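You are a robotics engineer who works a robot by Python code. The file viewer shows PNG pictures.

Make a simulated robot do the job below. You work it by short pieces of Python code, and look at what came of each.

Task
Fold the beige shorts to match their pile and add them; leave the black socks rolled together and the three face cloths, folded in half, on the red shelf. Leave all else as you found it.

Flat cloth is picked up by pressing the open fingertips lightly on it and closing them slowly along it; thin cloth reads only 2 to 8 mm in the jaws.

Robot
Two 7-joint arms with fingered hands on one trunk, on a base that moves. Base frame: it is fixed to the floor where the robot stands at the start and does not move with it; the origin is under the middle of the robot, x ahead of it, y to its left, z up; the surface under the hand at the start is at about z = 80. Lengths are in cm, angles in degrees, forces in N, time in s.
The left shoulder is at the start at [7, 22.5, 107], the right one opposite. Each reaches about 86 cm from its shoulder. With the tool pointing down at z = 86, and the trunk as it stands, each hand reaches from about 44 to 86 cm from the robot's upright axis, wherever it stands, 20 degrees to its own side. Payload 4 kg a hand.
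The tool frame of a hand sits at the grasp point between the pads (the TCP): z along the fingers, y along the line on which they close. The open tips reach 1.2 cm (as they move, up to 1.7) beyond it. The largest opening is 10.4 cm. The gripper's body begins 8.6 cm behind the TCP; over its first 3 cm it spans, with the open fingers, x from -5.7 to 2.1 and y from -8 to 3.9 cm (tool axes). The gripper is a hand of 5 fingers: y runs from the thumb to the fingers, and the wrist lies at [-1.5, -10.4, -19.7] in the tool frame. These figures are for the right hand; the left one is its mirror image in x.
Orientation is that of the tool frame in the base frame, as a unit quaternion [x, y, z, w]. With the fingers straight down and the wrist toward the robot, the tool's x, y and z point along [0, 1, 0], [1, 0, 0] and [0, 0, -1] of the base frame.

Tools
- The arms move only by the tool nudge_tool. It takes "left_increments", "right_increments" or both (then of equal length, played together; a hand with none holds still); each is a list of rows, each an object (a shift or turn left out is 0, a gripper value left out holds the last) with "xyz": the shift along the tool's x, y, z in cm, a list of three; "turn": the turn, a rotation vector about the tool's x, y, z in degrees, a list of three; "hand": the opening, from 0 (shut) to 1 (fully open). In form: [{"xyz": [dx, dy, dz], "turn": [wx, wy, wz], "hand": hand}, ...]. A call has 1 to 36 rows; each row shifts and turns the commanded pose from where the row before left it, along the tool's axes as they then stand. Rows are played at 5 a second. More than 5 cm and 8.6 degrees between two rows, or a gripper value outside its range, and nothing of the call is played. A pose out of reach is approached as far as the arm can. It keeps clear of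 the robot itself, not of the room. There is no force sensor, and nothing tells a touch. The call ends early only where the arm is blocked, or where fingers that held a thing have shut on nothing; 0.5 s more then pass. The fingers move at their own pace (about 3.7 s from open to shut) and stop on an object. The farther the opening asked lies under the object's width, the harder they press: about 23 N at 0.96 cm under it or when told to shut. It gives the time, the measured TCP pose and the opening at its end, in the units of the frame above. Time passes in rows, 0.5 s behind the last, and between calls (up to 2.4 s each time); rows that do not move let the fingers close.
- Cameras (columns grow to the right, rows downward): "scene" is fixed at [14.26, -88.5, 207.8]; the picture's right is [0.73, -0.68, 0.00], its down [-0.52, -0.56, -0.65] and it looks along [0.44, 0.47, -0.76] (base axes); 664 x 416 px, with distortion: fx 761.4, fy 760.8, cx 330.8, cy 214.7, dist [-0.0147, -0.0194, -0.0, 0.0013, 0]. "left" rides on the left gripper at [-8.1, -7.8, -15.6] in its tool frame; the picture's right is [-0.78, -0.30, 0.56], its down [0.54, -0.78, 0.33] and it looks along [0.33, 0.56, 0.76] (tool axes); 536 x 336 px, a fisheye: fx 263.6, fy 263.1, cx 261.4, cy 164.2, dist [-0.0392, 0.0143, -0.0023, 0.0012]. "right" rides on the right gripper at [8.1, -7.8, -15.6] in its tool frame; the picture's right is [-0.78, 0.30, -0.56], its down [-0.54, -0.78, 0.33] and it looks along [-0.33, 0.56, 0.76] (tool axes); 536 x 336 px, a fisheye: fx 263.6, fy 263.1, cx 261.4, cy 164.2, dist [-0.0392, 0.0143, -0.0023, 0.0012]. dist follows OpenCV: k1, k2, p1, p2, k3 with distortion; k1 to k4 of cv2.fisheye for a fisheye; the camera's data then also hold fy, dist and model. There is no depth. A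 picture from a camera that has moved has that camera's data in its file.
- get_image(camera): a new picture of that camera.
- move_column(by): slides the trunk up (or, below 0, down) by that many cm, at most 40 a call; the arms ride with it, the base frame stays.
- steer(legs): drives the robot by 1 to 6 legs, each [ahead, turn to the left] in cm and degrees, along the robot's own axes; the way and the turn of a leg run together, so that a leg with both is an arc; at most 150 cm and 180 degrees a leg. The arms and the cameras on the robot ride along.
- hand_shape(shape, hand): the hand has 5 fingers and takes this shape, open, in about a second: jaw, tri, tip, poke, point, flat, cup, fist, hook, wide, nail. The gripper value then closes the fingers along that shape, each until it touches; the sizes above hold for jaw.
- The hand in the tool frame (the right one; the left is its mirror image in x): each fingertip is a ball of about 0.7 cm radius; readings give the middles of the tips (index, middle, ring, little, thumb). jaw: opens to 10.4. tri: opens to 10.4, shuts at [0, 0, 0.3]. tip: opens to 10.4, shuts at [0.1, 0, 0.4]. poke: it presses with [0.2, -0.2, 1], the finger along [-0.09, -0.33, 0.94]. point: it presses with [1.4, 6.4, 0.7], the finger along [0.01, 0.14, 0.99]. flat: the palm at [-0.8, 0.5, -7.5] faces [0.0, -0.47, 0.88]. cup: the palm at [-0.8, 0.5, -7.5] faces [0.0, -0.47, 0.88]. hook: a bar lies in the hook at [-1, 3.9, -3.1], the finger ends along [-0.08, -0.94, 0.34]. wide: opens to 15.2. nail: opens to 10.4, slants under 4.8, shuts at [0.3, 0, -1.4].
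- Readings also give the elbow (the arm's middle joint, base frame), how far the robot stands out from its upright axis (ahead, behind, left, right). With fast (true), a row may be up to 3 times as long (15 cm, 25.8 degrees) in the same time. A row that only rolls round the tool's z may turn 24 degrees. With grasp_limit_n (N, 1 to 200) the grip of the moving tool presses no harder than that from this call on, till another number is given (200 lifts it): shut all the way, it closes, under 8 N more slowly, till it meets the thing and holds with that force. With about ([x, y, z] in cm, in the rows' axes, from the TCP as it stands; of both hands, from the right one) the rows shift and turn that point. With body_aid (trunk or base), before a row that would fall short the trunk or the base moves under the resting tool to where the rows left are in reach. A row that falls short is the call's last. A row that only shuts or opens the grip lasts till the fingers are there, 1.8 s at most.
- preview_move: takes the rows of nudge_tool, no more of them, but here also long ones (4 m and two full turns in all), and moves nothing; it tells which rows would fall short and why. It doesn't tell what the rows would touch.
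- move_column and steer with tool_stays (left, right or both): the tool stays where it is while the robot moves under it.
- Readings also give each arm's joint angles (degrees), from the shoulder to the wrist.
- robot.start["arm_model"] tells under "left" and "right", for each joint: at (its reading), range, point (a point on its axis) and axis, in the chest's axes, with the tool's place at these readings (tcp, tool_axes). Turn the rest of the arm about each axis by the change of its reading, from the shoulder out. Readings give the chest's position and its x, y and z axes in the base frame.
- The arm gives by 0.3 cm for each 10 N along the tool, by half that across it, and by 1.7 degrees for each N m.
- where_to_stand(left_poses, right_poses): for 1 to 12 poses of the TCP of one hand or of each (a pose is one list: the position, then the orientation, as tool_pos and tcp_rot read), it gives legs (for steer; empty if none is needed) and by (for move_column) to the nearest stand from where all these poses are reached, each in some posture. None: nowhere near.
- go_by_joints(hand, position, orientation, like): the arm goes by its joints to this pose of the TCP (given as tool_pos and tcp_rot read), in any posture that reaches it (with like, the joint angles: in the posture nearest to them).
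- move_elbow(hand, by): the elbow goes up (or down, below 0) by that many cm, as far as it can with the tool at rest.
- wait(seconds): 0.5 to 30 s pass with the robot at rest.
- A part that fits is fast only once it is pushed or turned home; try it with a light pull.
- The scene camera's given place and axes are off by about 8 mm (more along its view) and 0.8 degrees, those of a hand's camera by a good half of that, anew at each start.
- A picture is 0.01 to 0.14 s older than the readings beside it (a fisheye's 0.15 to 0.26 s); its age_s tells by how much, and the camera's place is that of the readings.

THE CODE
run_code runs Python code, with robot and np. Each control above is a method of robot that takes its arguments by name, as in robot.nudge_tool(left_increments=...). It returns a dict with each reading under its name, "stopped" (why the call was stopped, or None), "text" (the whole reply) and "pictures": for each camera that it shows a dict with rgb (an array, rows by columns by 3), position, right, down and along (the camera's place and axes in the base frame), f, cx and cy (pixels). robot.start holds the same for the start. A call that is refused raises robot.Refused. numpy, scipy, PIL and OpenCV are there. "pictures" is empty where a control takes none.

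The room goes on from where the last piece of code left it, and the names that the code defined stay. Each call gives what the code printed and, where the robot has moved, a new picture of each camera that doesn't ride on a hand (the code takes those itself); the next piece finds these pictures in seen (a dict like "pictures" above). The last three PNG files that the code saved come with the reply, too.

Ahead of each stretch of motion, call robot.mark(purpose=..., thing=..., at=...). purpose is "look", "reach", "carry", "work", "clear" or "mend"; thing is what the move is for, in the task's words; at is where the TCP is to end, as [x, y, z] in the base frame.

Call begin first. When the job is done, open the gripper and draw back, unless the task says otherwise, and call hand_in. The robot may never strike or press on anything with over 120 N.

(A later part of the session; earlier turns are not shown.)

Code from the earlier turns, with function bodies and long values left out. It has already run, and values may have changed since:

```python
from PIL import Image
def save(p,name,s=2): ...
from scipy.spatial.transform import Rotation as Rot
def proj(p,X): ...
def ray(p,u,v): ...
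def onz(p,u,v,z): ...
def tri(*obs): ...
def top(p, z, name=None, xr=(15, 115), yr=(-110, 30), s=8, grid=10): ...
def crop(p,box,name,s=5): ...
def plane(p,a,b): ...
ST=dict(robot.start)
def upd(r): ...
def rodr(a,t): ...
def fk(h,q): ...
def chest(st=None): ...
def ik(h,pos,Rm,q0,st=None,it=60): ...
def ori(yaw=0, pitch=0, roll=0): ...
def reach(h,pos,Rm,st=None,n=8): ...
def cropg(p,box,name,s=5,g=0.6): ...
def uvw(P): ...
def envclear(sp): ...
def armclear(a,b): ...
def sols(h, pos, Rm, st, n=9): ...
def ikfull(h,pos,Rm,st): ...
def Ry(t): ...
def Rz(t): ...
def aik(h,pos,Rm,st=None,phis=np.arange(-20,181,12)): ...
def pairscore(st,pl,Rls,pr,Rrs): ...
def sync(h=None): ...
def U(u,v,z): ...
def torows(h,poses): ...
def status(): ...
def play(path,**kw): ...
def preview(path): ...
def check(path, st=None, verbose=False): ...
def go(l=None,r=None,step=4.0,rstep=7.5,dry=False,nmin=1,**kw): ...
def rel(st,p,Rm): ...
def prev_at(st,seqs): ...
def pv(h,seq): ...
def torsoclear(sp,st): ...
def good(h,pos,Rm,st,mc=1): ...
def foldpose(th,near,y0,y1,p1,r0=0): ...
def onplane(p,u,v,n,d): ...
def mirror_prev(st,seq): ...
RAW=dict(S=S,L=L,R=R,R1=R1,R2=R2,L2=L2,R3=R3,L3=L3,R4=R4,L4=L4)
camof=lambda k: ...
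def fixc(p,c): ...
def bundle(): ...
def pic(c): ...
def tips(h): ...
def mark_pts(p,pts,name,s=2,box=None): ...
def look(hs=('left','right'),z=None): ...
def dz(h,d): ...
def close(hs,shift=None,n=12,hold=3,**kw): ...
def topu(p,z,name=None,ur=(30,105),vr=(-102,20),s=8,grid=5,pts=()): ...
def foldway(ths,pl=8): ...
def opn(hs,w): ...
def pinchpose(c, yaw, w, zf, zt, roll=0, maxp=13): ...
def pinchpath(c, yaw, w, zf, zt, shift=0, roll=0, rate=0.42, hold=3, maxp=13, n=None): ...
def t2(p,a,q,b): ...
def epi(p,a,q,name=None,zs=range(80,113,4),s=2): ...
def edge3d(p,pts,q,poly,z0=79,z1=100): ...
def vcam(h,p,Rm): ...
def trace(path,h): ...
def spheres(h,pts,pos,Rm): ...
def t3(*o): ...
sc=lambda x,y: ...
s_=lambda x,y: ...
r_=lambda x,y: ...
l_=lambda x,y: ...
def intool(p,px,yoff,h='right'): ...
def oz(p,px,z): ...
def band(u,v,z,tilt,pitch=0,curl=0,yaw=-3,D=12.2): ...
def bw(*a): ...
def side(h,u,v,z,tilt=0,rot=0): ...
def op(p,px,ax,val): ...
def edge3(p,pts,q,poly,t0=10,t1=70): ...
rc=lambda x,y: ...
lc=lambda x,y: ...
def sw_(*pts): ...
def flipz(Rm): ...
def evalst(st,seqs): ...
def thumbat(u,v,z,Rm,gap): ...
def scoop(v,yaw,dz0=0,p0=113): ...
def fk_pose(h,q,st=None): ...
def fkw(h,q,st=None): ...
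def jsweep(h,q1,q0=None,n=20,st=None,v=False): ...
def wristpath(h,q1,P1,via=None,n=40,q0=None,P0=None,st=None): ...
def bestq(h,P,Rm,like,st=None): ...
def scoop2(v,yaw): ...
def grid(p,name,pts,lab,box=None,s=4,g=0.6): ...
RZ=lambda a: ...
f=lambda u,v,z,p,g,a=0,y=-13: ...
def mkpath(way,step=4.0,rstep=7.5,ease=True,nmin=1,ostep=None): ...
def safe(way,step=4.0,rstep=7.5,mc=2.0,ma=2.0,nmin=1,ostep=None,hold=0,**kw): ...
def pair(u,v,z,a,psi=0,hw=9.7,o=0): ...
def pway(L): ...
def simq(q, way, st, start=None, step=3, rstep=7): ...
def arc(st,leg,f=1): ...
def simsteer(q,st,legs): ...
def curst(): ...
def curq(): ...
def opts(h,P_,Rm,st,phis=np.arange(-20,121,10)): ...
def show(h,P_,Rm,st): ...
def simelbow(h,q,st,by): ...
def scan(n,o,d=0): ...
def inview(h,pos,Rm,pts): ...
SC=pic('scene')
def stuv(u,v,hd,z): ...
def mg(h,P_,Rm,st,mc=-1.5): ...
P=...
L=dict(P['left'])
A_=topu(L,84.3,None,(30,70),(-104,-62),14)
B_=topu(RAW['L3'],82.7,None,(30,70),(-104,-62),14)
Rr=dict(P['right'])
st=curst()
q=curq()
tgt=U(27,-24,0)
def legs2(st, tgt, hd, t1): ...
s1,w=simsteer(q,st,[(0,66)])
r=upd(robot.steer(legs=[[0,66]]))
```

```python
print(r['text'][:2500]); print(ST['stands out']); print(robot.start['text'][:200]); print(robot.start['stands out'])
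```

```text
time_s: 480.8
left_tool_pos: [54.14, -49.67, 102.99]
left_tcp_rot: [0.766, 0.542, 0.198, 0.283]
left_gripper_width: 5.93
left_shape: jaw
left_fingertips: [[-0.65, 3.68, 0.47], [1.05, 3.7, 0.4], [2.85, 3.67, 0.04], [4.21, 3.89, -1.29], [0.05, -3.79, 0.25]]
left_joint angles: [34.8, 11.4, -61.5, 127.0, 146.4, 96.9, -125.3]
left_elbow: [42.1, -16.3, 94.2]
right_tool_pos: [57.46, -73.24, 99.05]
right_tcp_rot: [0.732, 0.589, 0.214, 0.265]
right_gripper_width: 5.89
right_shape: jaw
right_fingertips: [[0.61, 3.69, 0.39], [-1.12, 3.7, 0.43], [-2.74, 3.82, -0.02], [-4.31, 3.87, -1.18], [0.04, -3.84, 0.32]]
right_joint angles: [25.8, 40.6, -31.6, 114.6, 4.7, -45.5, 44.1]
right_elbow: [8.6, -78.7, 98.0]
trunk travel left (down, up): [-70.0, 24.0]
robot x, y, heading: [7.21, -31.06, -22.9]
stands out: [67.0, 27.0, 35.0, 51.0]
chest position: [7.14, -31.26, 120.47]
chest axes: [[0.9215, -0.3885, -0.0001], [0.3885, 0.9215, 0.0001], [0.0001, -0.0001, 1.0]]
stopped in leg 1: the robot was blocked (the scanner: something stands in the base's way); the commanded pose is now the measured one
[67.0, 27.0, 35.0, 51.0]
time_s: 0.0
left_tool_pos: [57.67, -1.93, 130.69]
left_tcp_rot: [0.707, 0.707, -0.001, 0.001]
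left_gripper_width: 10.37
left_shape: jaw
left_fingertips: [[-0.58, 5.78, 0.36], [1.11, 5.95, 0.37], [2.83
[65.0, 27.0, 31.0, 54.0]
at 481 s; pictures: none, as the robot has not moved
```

```python
st=curst(); q=curq()
lg=[(-16,0),(-5,38)]
s1,w=simsteer(q,st,lg); print(np.round(s1,1),w)
tg=U(28,-20.5,0); d=tg[:2]-np.array(s1[:2]); cd=np.degrees(np.arctan2(d[1],d[0])); print(cd,np.linalg.norm(d),'end heading',2*cd-s1[2])
def rel(st,x,y,z): return np.array([st[0],st[1],st[3]])+RZ(st[2])@np.array([x,y,z])
for h,P_,Rm in [('left',rel(s1,54,10,-11),ori(s1[2]+10,22,0)),('right',rel(s1,56,-18,-11),ori(s1[2]+10,22,0))]:
    print(h)
    for o in opts(h,P_,Rm,s1):
        if 10<=o[0]<=70: print('  ',o)
sF=stuv(28,-20.5,-17,144)
for h,P_,Rm in [('left',U(96.5,-29,118),ori(-5,0,0)),('right',U(96.5,-58,118),ori(-5,0,0)),('left',U(84,-29,130),ori(-5,20,0)),('right',U(84,-58,130),ori(-5,20,0))]:
    print(h)
    for o in opts(h,P_,Rm,sF):
        if 10<=o[0]<=90 and o[0]%20==10: print('  ',o)
```

```text
[-12.4 -24.5  15.1 120.5] {'left': (8.0, 'table', np.float64(0.0)), 'right': (3.8, 'sideshelf', np.float64(0.0)), 'base': (np.float64(2.1), 'bin')}
3.6973992704698366 39.37801162203452 end heading -7.705201459060328
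left
   (10, [35, -13, -22, 125, -29, -106, 13], 9, 22, 6, 95)
   (20, [38, -5, -26, 125, -22, -110, 22], 5, 22, 8, 95)
   (30, [42, 3, -31, 125, -15, -113, 31], 2, 23, 11, 97)
   (70, [67, 27, -59, 125, 18, -112, 70], 3, 32, 20, 109)
right
   (10, [36, 9, -5, 126, 15, -102, 6], 13, 12, 11, 95)
   (20, [38, 17, -10, 126, 20, -99, 15], 16, 12, 14, 96)
   (30, [40, 26, -16, 126, 25, -95, 23], 18, 14, 16, 98)
   (40, [43, 34, -23, 126, 30, -91, 31], 18, 13, 19, 101)
   (50, [48, 41, -31, 126, 34, -86, 39], 18, 11, 21, 104)
   (60, [55, 48, -41, 126, 37, -81, 47], 18, 9, 23, 108)
   (70, [65, 54, -54, 126, 39, -75, 54], 18, 6, 24, 112)
left
   (10, [47, -9, -15, 74, -13, -89, 27], 14, 2, 10, 123)
   (30, [52, 2, -31, 74, 3, -90, 39], 25, 2, 13, 124)
   (50, [59, 11, -48, 74, 19, -88, 51], 27, 2, 16, 128)
   (70, [69, 17, -67, 74, 33, -82, 63], 33, 2, 18, 133)
   (90, [81, 19, -87, 74, 47, -74, 72], 41, 2, 20, 139)
right
   (10, [58, 5, -9, 53, 16, -74, -8], 28, 2, 15, 128)
   (30, [61, 14, -27, 53, 31, -71, 1], 37, 2, 17, 129)
   (50, [67, 20, -47, 53, 46, -65, 9], 43, 2, 19, 132)
   (70, [75, 25, -68, 53, 61, -58, 15], 48, 2, 20, 136)
   (90, [84, 27, -90, 53, 76, -49, 20], 50, 2, 21, 140)
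left
   (10, [33, -17, -26, 114, -34, -101, 20], 6, 8, 5, 118)
   (30, [42, -3, -36, 114, -20, -109, 36], 6, 7, 9, 120)
   (50, [53, 10, -48, 114, -3, -112, 54], 3, 8, 14, 125)
   (70, [67, 19, -63, 114, 14, -111, 73], 4, 8, 18, 132)
   (90, [83, 24, -81, 114, 29, -104, 89], 11, 8, 20, 140)
right
   (10, [39, 14, -2, 108, 23, -89, -1], 26, 8, 13, 120)
   (30, [42, 30, -15, 108, 33, -81, 14], 34, 8, 18, 123)
   (50, [49, 44, -32, 108, 41, -71, 28], 36, 8, 22, 129)
   (70, [67, 55, -58, 108, 46, -59, 41], 36, 8, 24, 137)
   (90, [95, 59, -95, 108, 49, -47, 55], 36, 8, 25, 145)
at 481 s; pictures: none, as the robot has not moved
```

```python
r=upd(robot.steer(legs=[[-16,0],[-5,42]])); print(r['stopped']); sync(); status()
s1=curst()
cands={}
for h,P_,Rm in [('left',rel(s1,56,16,-11),ori(s1[2]-5,35,0)),('right',rel(s1,58,-16,-11),ori(s1[2]+10,35,0))]:
    cands[h]=(P_,Rm); print(h,uvw(P_).round())
    for o in opts(h,P_,Rm,s1):
        if 10<=o[0]<=60: print('  ',o,jsweep(h,np.array(o[1],float)))
```

```text
None
left [ 34.42  -6.59 103.01] err [0. 0. 0.] 0.0 w 5.93 elbow [2.9, 9.8, 94.2] q [35.0, 11.0, -61.0, 127.0, 146.0, 97.0, -125.0]
right [ 52.83 -21.69  99.  ] err [0. 0. 0.] 0.0 w 5.89 elbow [20.5, -58.8, 98.0] q [26.0, 41.0, -32.0, 114.0, 5.0, -46.0, 44.0]
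base [-12.65, -24.81, 19.6] chest [-12.66, -24.88, 120.47] t 484.4
left [ 34.  11. 109.]
   (10, [27, 4, -9, 132, 1, -86, 8], 12, 29, 8, 91) ({'arm': 6.9, 'torso': 8.1}, [[35.0, -5.0, 103.0], [37.0, -4.0, 120.0], [32.0, -7.0, 132.0], [29.0, -12.0, 135.0], [32.0, -13.0, 130.0], [37.0, -6.0, 121.0], [36.0, 7.0, 113.0]])
   (20, [28, 13, -14, 132, 4, -86, 18], 12, 30, 11, 93) ({'arm': 6.9, 'torso': 10.5}, [[35.0, -5.0, 103.0], [37.0, -4.0, 119.0], [32.0, -7.0, 131.0], [29.0, -13.0, 133.0], [32.0, -15.0, 127.0], [36.0, -7.0, 118.0], [36.0, 6.0, 111.0]])
   (30, [31, 22, -20, 132, 7, -85, 27], 12, 31, 14, 94) ({'arm': 6.9, 'torso': 10.5}, [[35.0, -5.0, 103.0], [37.0, -4.0, 119.0], [33.0, -8.0, 130.0], [29.0, -14.0, 131.0], [31.0, -16.0, 124.0], [36.0, -8.0, 116.0], [36.0, 6.0, 110.0]])
   (40, [35, 30, -26, 132, 9, -84, 36], 12, 31, 16, 97) ({'arm': 6.9, 'torso': 10.5}, [[35.0, -5.0, 103.0], [37.0, -4.0, 118.0], [33.0, -9.0, 129.0], [29.0, -15.0, 129.0], [31.0, -16.0, 122.0], [35.0, -8.0, 114.0], [35.0, 6.0, 110.0]])
   (50, [40, 37, -34, 132, 11, -82, 46], 12, 31, 19, 101) ({'arm': 6.9, 'torso': 10.5}, [[35.0, -5.0, 103.0], [37.0, -5.0, 118.0], [33.0, -10.0, 128.0], [29.0, -16.0, 128.0], [30.0, -17.0, 120.0], [34.0, -9.0, 112.0], [35.0, 5.0, 109.0]])
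   (60, [48, 44, -43, 132, 13, -80, 55], 12, 31, 20, 105) ({'arm': 6.9, 'torso': 10.5}, [[35.0, -5.0, 103.0], [37.0, -5.0, 118.0], [33.0, -11.0, 128.0], [28.0, -17.0, 126.0], [29.0, -18.0, 118.0], [33.0, -10.0, 110.0], [35.0, 6.0, 109.0]])
right [ 48. -18. 109.]
   (10, [28, 7, -7, 128, 9, -83, 5], 16, 12, 9, 92) ({'table': 11.3, 'arm': 4.5, 'torso': 9.1}, [[54.0, -19.0, 99.0], [53.0, -18.0, 101.0], [53.0, -17.0, 104.0], [52.0, -17.0, 105.0], [51.0, -17.0, 107.0], [50.0, -18.0, 108.0], [49.0, -18.0, 109.0]])
   (20, [30, 15, -12, 128, 12, -81, 15], 16, 11, 12, 93) ({'table': 11.2, 'arm': 4.6, 'torso': 11.6}, [[54.0, -19.0, 99.0], [53.0, -18.0, 101.0], [53.0, -18.0, 103.0], [52.0, -17.0, 105.0], [51.0, -17.0, 107.0], [50.0, -17.0, 108.0], [49.0, -18.0, 109.0]])
   (30, [32, 24, -18, 128, 14, -79, 24], 16, 12, 14, 95) ({'table': 11.8, 'arm': 4.4}, [[54.0, -19.0, 99.0], [53.0, -18.0, 101.0], [53.0, -18.0, 103.0], [52.0, -18.0, 104.0], [51.0, -18.0, 106.0], [50.0, -18.0, 107.0], [49.0, -18.0, 109.0]])
   (40, [36, 32, -24, 128, 16, -76, 33], 16, 14, 17, 98) ({'arm': 4.7}, [[54.0, -19.0, 99.0], [53.0, -19.0, 101.0], [53.0, -18.0, 103.0], [52.0, -18.0, 105.0], [51.0, -18.0, 106.0], [50.0, -18.0, 108.0], [49.0, -18.0, 110.0]])
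   (50, [41, 39, -32, 128, 18, -74, 42], 16, 13, 20, 101) ({'arm': 4.5}, [[54.0, -19.0, 99.0], [53.0, -18.0, 101.0], [53.0, -18.0, 103.0], [52.0, -18.0, 105.0], [51.0, -18.0, 106.0], [50.0, -18.0, 108.0], [49.0, -18.0, 109.0]])
   (60, [48, 46, -42, 128, 19, -71, 51], 16, 11, 22, 105) ({'sideshelf': 11.6, 'arm': 4.4}, [[54.0, -19.0, 99.0], [53.0, -18.0, 101.0], [52.0, -18.0, 103.0], [52.0, -17.0, 105.0], [51.0, -17.0, 106.0], [50.0, -17.0, 108.0], [48.0, -17.0, 109.0]])
at 484 s; pictures: scene
```

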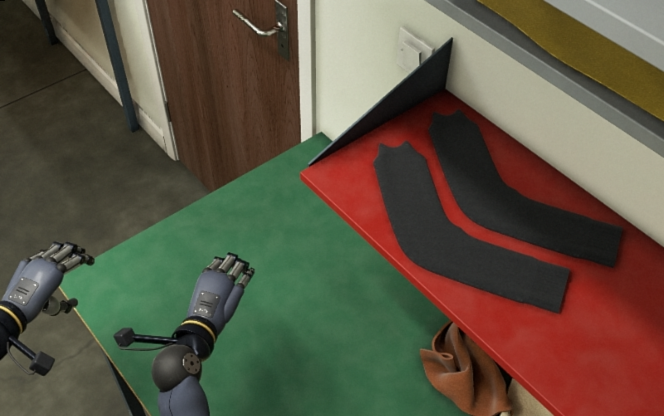

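```python
def gj(h,P_,Rm,like):
    r=upd(robot.go_by_joints(hand=h,position=[float(x) for x in P_],orientation=[float(x) for x in Rot.from_matrix(Rm).as_quat()],like=[float(x) for x in like])); sync(h); print(r['stopped']); status(); return not r['stopped']
try:
    ok=gj('left',*cands['left'],[40,37,-34,132,11,-82,46])
except robot.Refused as e: print('refused',e); ok=False
if ok:
    way={'right':[(cands['right'][0],cands['right'][1],6)]}
    q2,w=simq(curq(),way,curst()); print(w,q2['right'].round(),uvw(fkw('right',q2['right'])[2][3]).round())
```

```text
None
left [ 34.71   9.08 109.52] err [0. 0. 0.] 0.0 w 5.93 elbow [-3.7, 29.2, 112.7] q [67.0, 53.0, -65.0, 132.0, 16.0, -76.0, 71.0]
right [ 52.77 -21.64  99.05] err [-0.06  0.05  0.05] 0.1 w 5.89 elbow [20.5, -58.8, 98.0] q [26.0, 41.0, -32.0, 115.0, 5.0, -46.0, 44.0]
base [-12.65, -24.81, 19.6] chest [-12.72, -24.83, 120.38] t 489.0
{'left': (20.5, 'torso', 0), 'left_lim': (12, 0), 'right': (13.0, 'sideshelf', 1), 'right_lim': (16, 5), 'arms': (13.6, 5)} [ 41.  39. -32. 128.  18. -74.  42.] [ 29. -55. 102.]
at 489 s; pictures: scene
```

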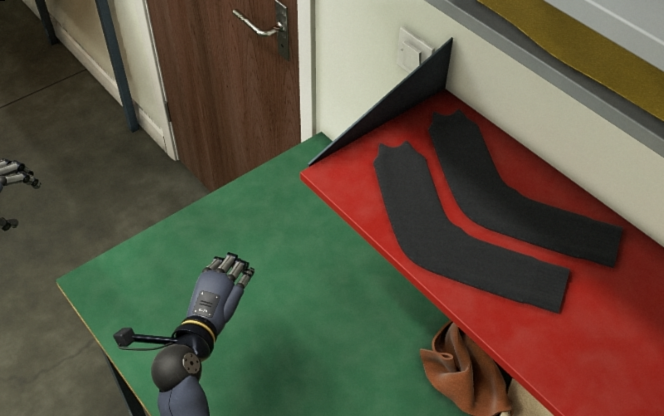

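```python
st=curst(); tg=U(28,-20.5,0); d=tg[:2]-np.array(st[:2]); cd=np.degrees(np.arctan2(d[1],d[0])); t=2*(cd-st[2]); Ld=np.linalg.norm(d)*np.radians(t)/2/np.sin(np.radians(t)/2)
print(cd,t,Ld)
for dz_ in (8,16,23.5):
    s=(*st[:3],st[3]+dz_); print([min(envclear(spheres(h,fkw(h,q2[h],s)[2],*fkw(h,q2[h],s)[:2])).items(),key=lambda x:x[1]) for h in q2])
s2,w=simsteer(q2,s,[(Ld,t)]); print(np.round(s2,1),w,[uvw(fkw(h,q2[h],s2)[0]).round().tolist() for h in q2])
for f_ in np.linspace(0,1,9):
    s_=arc(s,(Ld,t),f_); print([min(envclear(spheres(h,fkw(h,q2[h],s_)[2],*fkw(h,q2[h],s_)[:2])).items(),key=lambda x:x[1]) for h in q2],[uvw(fkw(h,q2[h],s_)[0]).round().tolist() for h in q2])
```

```text
4.1237009463533845 -30.952598107293234 40.108105745061884
[('table', 38.5), ('sideshelf', 8.9)]
[('table', 46.5), ('sideshelf', 6.0)]
[('upper', 49.1), ('sideshelf', 5.3)]
[ 26.9 -22.  -11.4 143.9] {'left': (13.8, 'upper', np.float64(1.0)), 'right': (5.3, 'sideshelf', np.float64(0.0)), 'base': (np.float64(4.5), 'leg')} [[86.0, -13.0, 133.0], [83.0, -45.0, 133.0]]
[('upper', 49.1), ('sideshelf', 5.3)] [[34.0, 11.0, 133.0], [48.0, -18.0, 133.0]]
[('upper', 43.4), ('sideshelf', 5.7)] [[41.0, 9.0, 133.0], [53.0, -20.0, 133.0]]
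[('upper', 37.9), ('sideshelf', 6.4)] [[48.0, 8.0, 133.0], [58.0, -23.0, 133.0]]
[('upper', 32.7), ('sideshelf', 6.8)] [[55.0, 5.0, 133.0], [63.0, -26.0, 133.0]]
[('upper', 28.0), ('sideshelf', 7.6)] [[62.0, 2.0, 133.0], [68.0, -29.0, 133.0]]
[('upper', 23.9), ('sideshelf', 8.7)] [[68.0, -1.0, 133.0], [72.0, -32.0, 133.0]]
[('upper', 19.6), ('sideshelf', 10.1)] [[74.0, -4.0, 133.0], [76.0, -36.0, 133.0]]
[('upper', 15.9), ('sideshelf', 11.4)] [[80.0, -8.0, 133.0], [80.0, -40.0, 133.0]]
[('upper', 13.8), ('upper', 11.5)] [[86.0, -13.0, 133.0], [83.0, -45.0, 133.0]]
at 489 s; pictures: none, as the robot has not moved
```

```python
ok=safe(way,4,7)
if ok:
    r=upd(robot.move_column(by=23.5)); print(r['stopped']); sync()
    if not r['stopped']:
        r=upd(robot.steer(legs=[[round(Ld,1),round(t,1)]])); print(r['stopped']); sync(); status()
P=look(('left','right','scene'))
```

```text
(5, {'left': (30.7, 'table', 0), 'right': (13.1, 'sideshelf', 0), 'arms': (13.7, 4)}, {'left': [-4.0, 29.0, 113.0], 'right': [26.0, -56.0, 102.0]})
left [ 34.74   9.08 109.46] err [ 0.03  0.   -0.06] 0.1 w 5.93 elbow [-3.6, 29.2, 112.7] q [67.0, 53.0, -65.0, 132.0, 16.0, -76.0, 71.0]
right [ 47.26 -20.36 109.53] err [-0.1   0.07  0.06] 0.2 w 5.89 elbow [25.6, -56.1, 101.5] q [41.0, 39.0, -32.0, 128.0, 18.0, -75.0, 41.0]
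base [-12.65, -24.81, 19.6] chest [-12.72, -24.82, 120.38] t 490.3
None
None
left [ 84.22 -18.16 132.88] err [0. 0. 0.] 0.0 w 5.93 elbow [62.0, 19.2, 136.2] q [66.0, 53.0, -65.0, 132.0, 16.0, -76.0, 71.0]
right [ 79.46 -49.81 132.95] err [0. 0. 0.] 0.0 w 5.89 elbow [42.1, -69.0, 125.2] q [41.0, 39.0, -32.0, 128.0, 18.0, -74.0, 42.0]
base [25.87, -21.86, -12.0] chest [26.02, -22.12, 143.95] t 496.8
at 497 s; pictures: scene, a.png, b.png, c.png
```

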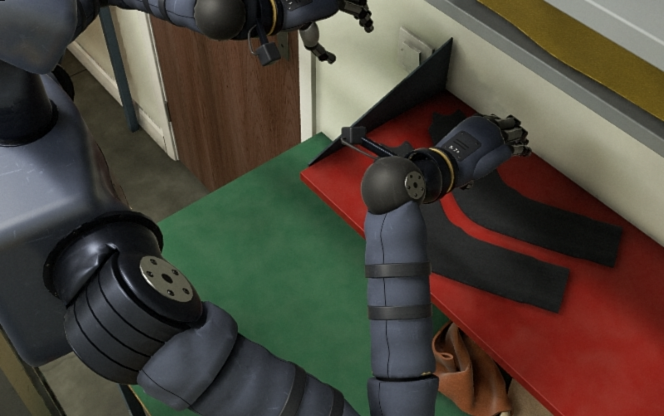

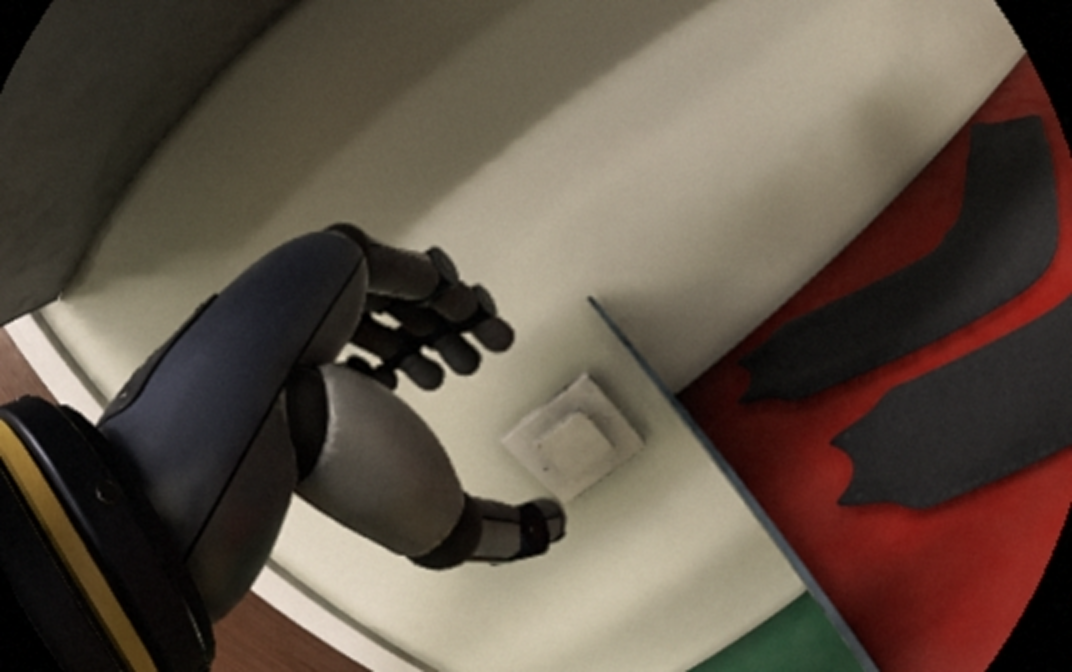

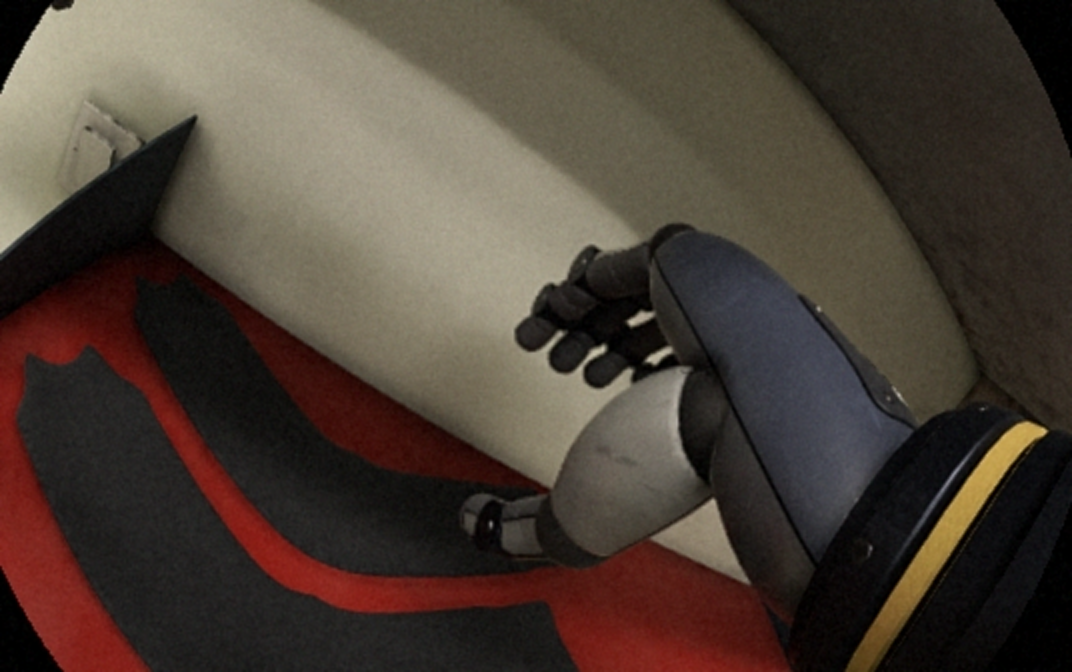

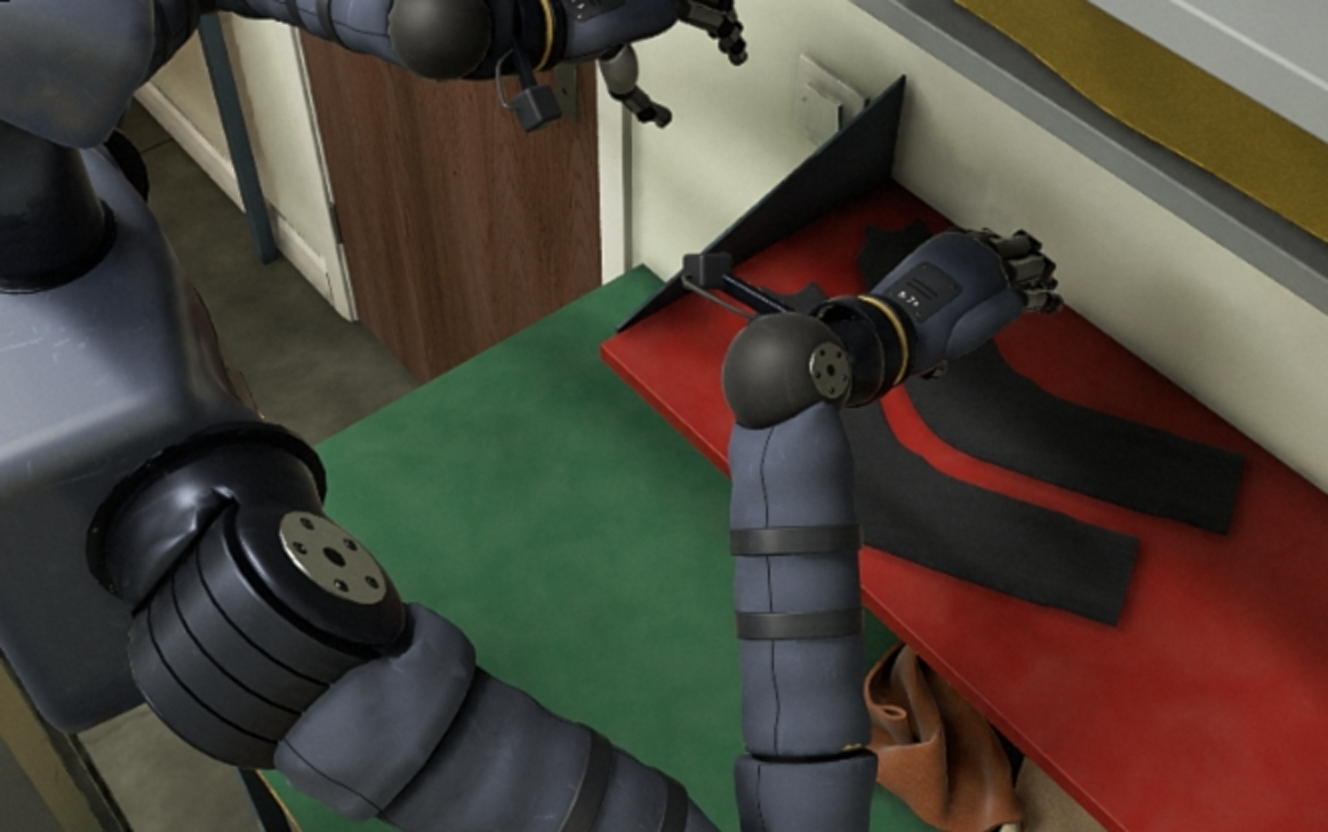

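```python
def avg(c,n=5):
    p=dict(pic(c)); p['rgb']=np.mean([pic(c)['rgb'].astype(float) for i in range(n)],0).round().astype(np.uint8); return p
L,Rr,S=avg('left'),avg('right'),avg('scene'); RAW['sockL']=L; RAW['sockR']=Rr
for n,a,b,c in [('n1',(838,503),(27,354),(758,287)),('n2',(833,442),(91,346),(812,283)),('f1',(741,400),(138,279),(867,224)),('f2',(738,362),(187,276),(918,219)),('corner',(680,397),(152,235),(890,179)),('apex',(589,297),(197,115),(905,75))]:
    print(n,t2(L,a,Rr,b),t3((L,a),(Rr,b),(SC,c)),op(L,a,2,117.2),op(Rr,b,2,117.2),op(SC,c,2,117.2))
print(t2(Rr,(548,602),SC,(1141,540)),t2(L,(972,125),SC,(1246,457)),t2(L,(1042,116),SC,(1230,535)))
ims=[topu(p,117.2,None,(66,106),(-70,-16),10) for p in (L,Rr)]
Image.fromarray((255*(np.hstack(ims)/255.)**0.6).astype(np.uint8)).save('a.png')
cropg(L,(350,130,536,280),'b.png',6,0.5)
```

```text
n1 (array([ 85.1, -22.5, 117.1]), 0.01) (array([ 85.1, -22.5, 117.2]), [0.08, 0.07, 0.14]) [ 85.  -22.5 117.2] [ 85.  -22.6 117.2] [ 85.3 -22.5 117.2]
n2 (array([ 89.2, -25. , 116.8]), 0.14) (array([ 89.2, -25. , 116.9]), [0.22, 0.08, 0.16]) [ 88.6 -24.9 117.2] [ 89.  -25.1 117.2] [ 89.1 -25.  117.2]
f1 (array([ 97.8, -23. , 117. ]), 0.0) (array([ 97.8, -23. , 117.1]), [0.13, 0.15, 0.28]) [ 97.5 -23.  117.2] [ 97.5 -23.2 117.2] [ 98.  -22.8 117.2]
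f2 (array([102.5, -25.3, 116.5]), 0.11) (array([102.1, -25.2, 116.9]), [0.18, 0.23, 0.25]) [101.3 -25.1 117.2] [101.6 -25.6 117.2] [101.9 -25.2 117.2]
corner (array([103.7, -20. , 116.7]), 0.22) (array([103.8, -19.9, 116.9]), [0.36, 0.13, 0.33]) [102.7 -20.  117.2] [103.5 -20.2 117.2] [103.9 -19.8 117.2]
apex (array([104.4, -19.2, 127.9]), 0.12) (array([104.6, -19.1, 127.8]), [0.16, 0.11, 0.06]) [134.3 -20.1 117.2] [134.5  -4.3 117.2] [116.1  -9.9 117.2]
(array([ 88.3, -60.3, 118. ]), 0.11) (array([101.2, -60.4, 117.5]), 0.09) (array([ 94.1, -64. , 117.1]), 0.31)
at 497 s; pictures: a.png, b.png
```

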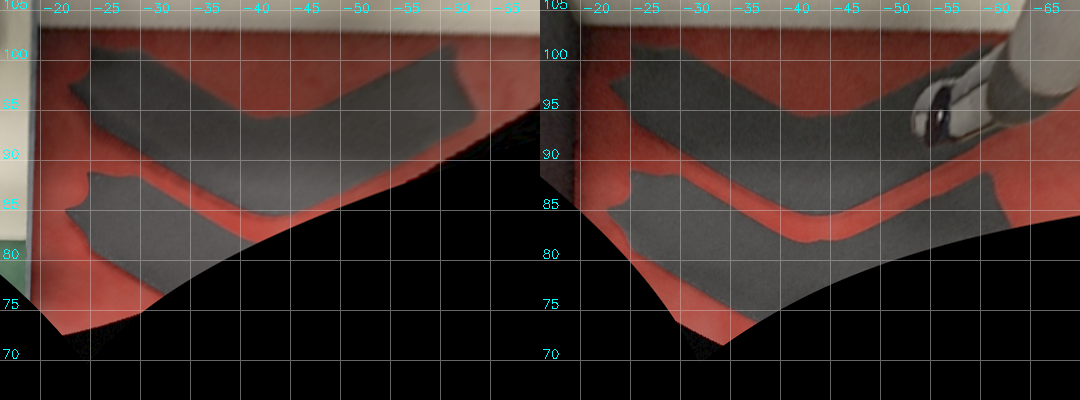

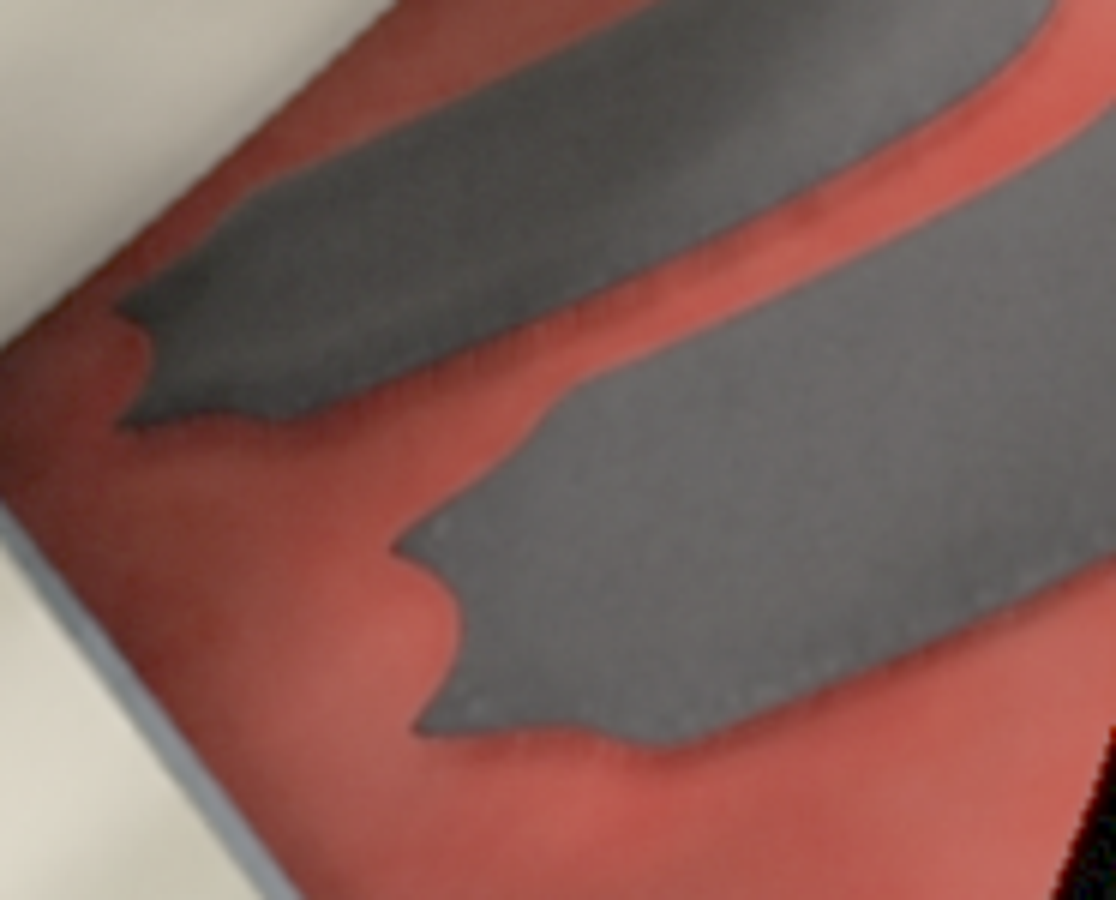

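```python
ZS=116.75
cL,cR=U(95.9,-28.8,0),U(95.9,-57.8,0); yL,yR=-18,12
sL,_=pinchpath(cL,yL,5,ZS+1.9,ZS+1.9); sR,_=pinchpath(cR,yR,5,ZS+1.9,ZS+1.9)
way={'left':[(U(90,-25,130),ori(-17,15,0),5),(sL[0]+[-0.5,0,4],sL[1],5),(sL[0],sL[1],5)],'right':[(U(89,-53,128),ori(3,15,0),5),(sR[0]+[-0.5,0,4],sR[1],5),(sR[0],sR[1],5)]}
q2,w=simq(curq(),way,curst()); print(w,{h:q2[h].round().tolist() for h in q2})
for h in q2:
    x,Rm,pts=fkw(h,q2[h]); print(h,{k:v for k,v in envclear(spheres(h,pts,x,Rm)).items() if v<8})
```

```text
{'left': (2.7, 'back', 9), 'left_lim': (14, 0), 'right': (2.7, 'back', 9), 'right_lim': (18, 0), 'arms': (10.0, 4)} {'left': [73.0, 13.0, -71.0, 69.0, 41.0, -71.0, 49.0], 'right': [64.0, 28.0, -40.0, 55.0, 57.0, -67.0, -13.0]}
left {'red': 4.8, 'back': 2.5, 'brL': 3.4}
right {'red': 4.8, 'back': 2.4}
at 497 s; pictures: none, as the robot has not moved
```

```python
robot.mark(purpose='reach',thing='black socks',at=[float(x) for x in sR[0]])
ok=safe(way,3.5,7,mc=2)
P=look(('left','right','scene'),ZS+0.4)
for h in ('left','right'): print(h,[uvw(t).round(2).tolist() for t in tips(h)])
```

```text
(9, {'left': (2.7, 'back', 8), 'right': (2.7, 'back', 8), 'arms': (10.1, 3)}, {'left': [69.0, -2.0, 135.0], 'right': [52.0, -65.0, 132.0]})
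left [ 94.16 -33.88 119.07] err [-0.07 -0.02  0.06] 0.2 w 4.99 elbow [69.2, -2.2, 135.0] q [73.0, 13.0, -70.0, 70.0, 41.0, -72.0, 48.0]
right [ 92.62 -62.85 119.11] err [-0.07 -0.03  0.1 ] 0.2 w 5.03 elbow [52.1, -65.1, 132.2] q [64.0, 28.0, -39.0, 56.0, 56.0, -67.0, -12.0]
base [25.87, -21.86, -12.0] chest [25.94, -22.12, 144.04] t 499.1
left [[98.74, -30.22, 118.81], [99.21, -28.59, 118.77], [99.74, -26.97, 119.2], [100.33, -25.55, 120.3], [92.62, -27.98, 118.8]]
right [[98.87, -56.37, 118.71], [99.25, -58.09, 118.82], [99.81, -59.54, 119.08], [100.33, -61.03, 120.36], [92.67, -58.75, 118.79]]
at 499 s; pictures: scene, a.png, b.png, c.png
```

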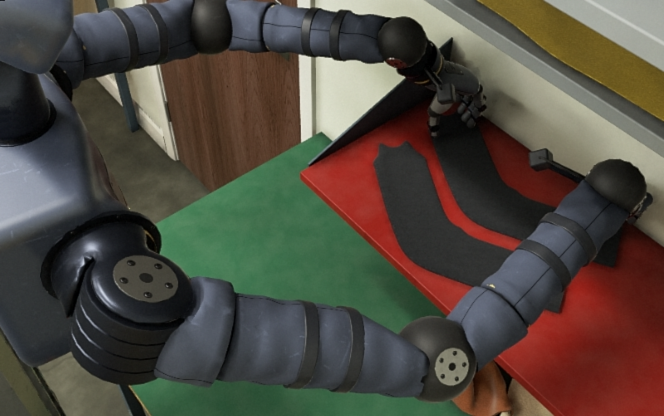

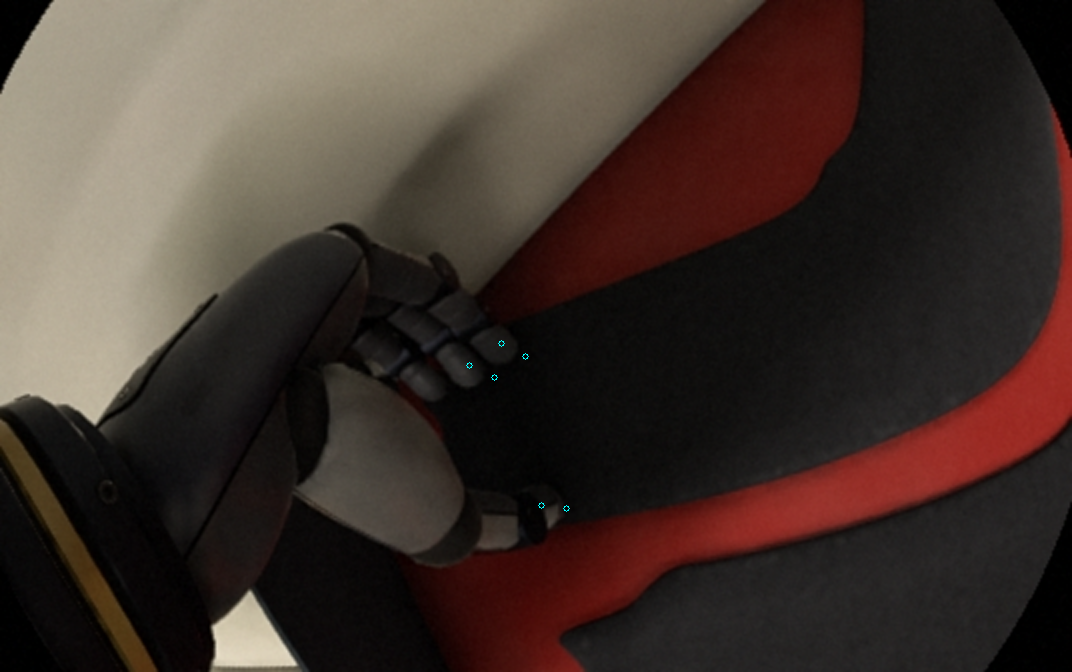

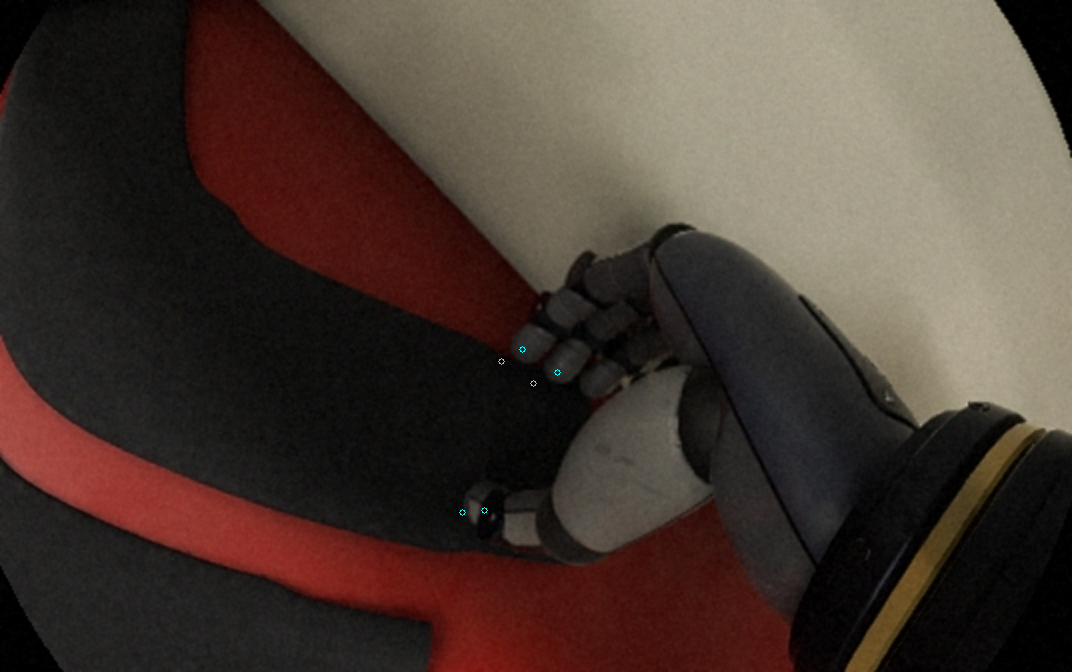

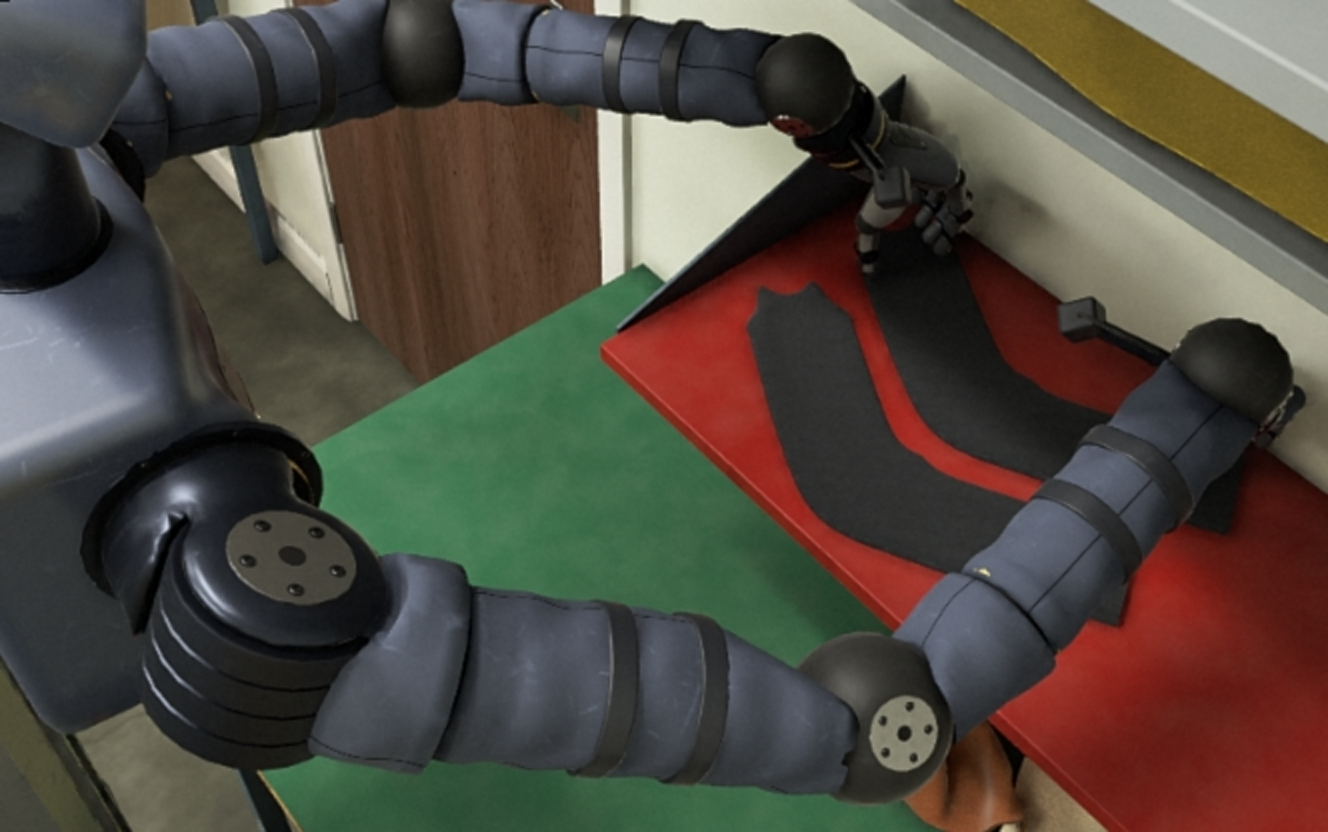

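```python
cL,cR=U(96.3,-28.8,0),U(95.4,-57.8,0)
def setpinch(zt):
    a,pa=pinchpath(cL,yL,5,zt,zt); b,pb=pinchpath(cR,yR,5,zt,zt); return a,pa,b,pb
a,pa,b,pb=setpinch(117.3)
play(mkpath({'left':[(a[0],a[1],5)],'right':[(b[0],b[1],5)]},0.6,3)); status()
for h in ('left','right'): print(h,[uvw(t).round(2).tolist() for t in tips(h)],ST[h+'_fingertips'])
```

```text
left [ 94.45 -33.84 118.23] err [-0.18  0.04  0.57] 0.2 w 4.99 elbow [69.1, -2.5, 134.6] q [72.0, 13.0, -70.0, 68.0, 40.0, -70.0, 48.0]
right [ 92.04 -62.79 118.17] err [-0.15  0.    0.51] 0.3 w 4.95 elbow [51.5, -65.4, 131.5] q [62.0, 28.0, -39.0, 58.0, 56.0, -66.0, -12.0]
base [25.87, -21.86, -12.0] chest [25.77, -22.04, 144.04] t 500.4
left [[99.03, -30.17, 117.97], [99.5, -28.53, 117.93], [100.03, -26.92, 118.37], [100.62, -25.49, 119.46], [92.91, -27.93, 117.95]] [[-0.59, 3.17, 0.32], [1.11, 3.2, 0.36], [2.81, 3.29, -0.07], [4.34, 3.51, -1.16], [-0.03, -3.32, 0.21]]
right [[98.29, -56.34, 117.77], [98.67, -58.06, 117.89], [99.22, -59.52, 118.15], [99.74, -61.01, 119.43], [92.28, -58.59, 117.82]] [[0.62, 3.31, 0.46], [-1.14, 3.23, 0.35], [-2.69, 3.39, 0.1], [-4.27, 3.53, -1.17], [0.02, -3.08, 0.29]]
at 500 s; pictures: scene
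```

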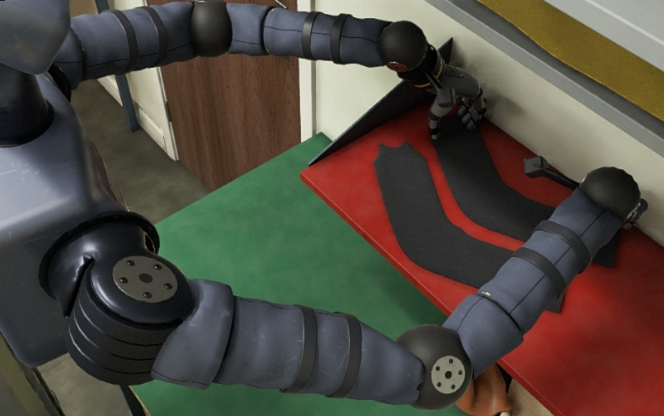

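```python
ZT=117.62
a,pa,b,pb=setpinch(ZT)
play({'left':pa,'right':pb}); status()
P=look(('left','right','scene'))
cropg(P['left'],(170,120,350,300),'a.png',5,0.45); cropg(P['right'],(180,120,360,300),'b.png',5,0.45)
```

```text
left [ 94.49 -33.87 118.21] err [-0.14  0.01  0.23] 0.2 w 0.12 elbow [68.9, -1.5, 134.0] q [71.0, 15.0, -71.0, 72.0, 37.0, -69.0, 51.0]
right [ 92.13 -62.81 118.13] err [-0.06 -0.02  0.15] 0.1 w 0.59 elbow [50.4, -65.9, 130.5] q [59.0, 30.0, -37.0, 61.0, 56.0, -64.0, -12.0]
base [25.87, -21.86, -12.1] chest [25.86, -22.11, 144.03] t 504.7
at 505 s; pictures: scene, c.png, a.png, b.png
```

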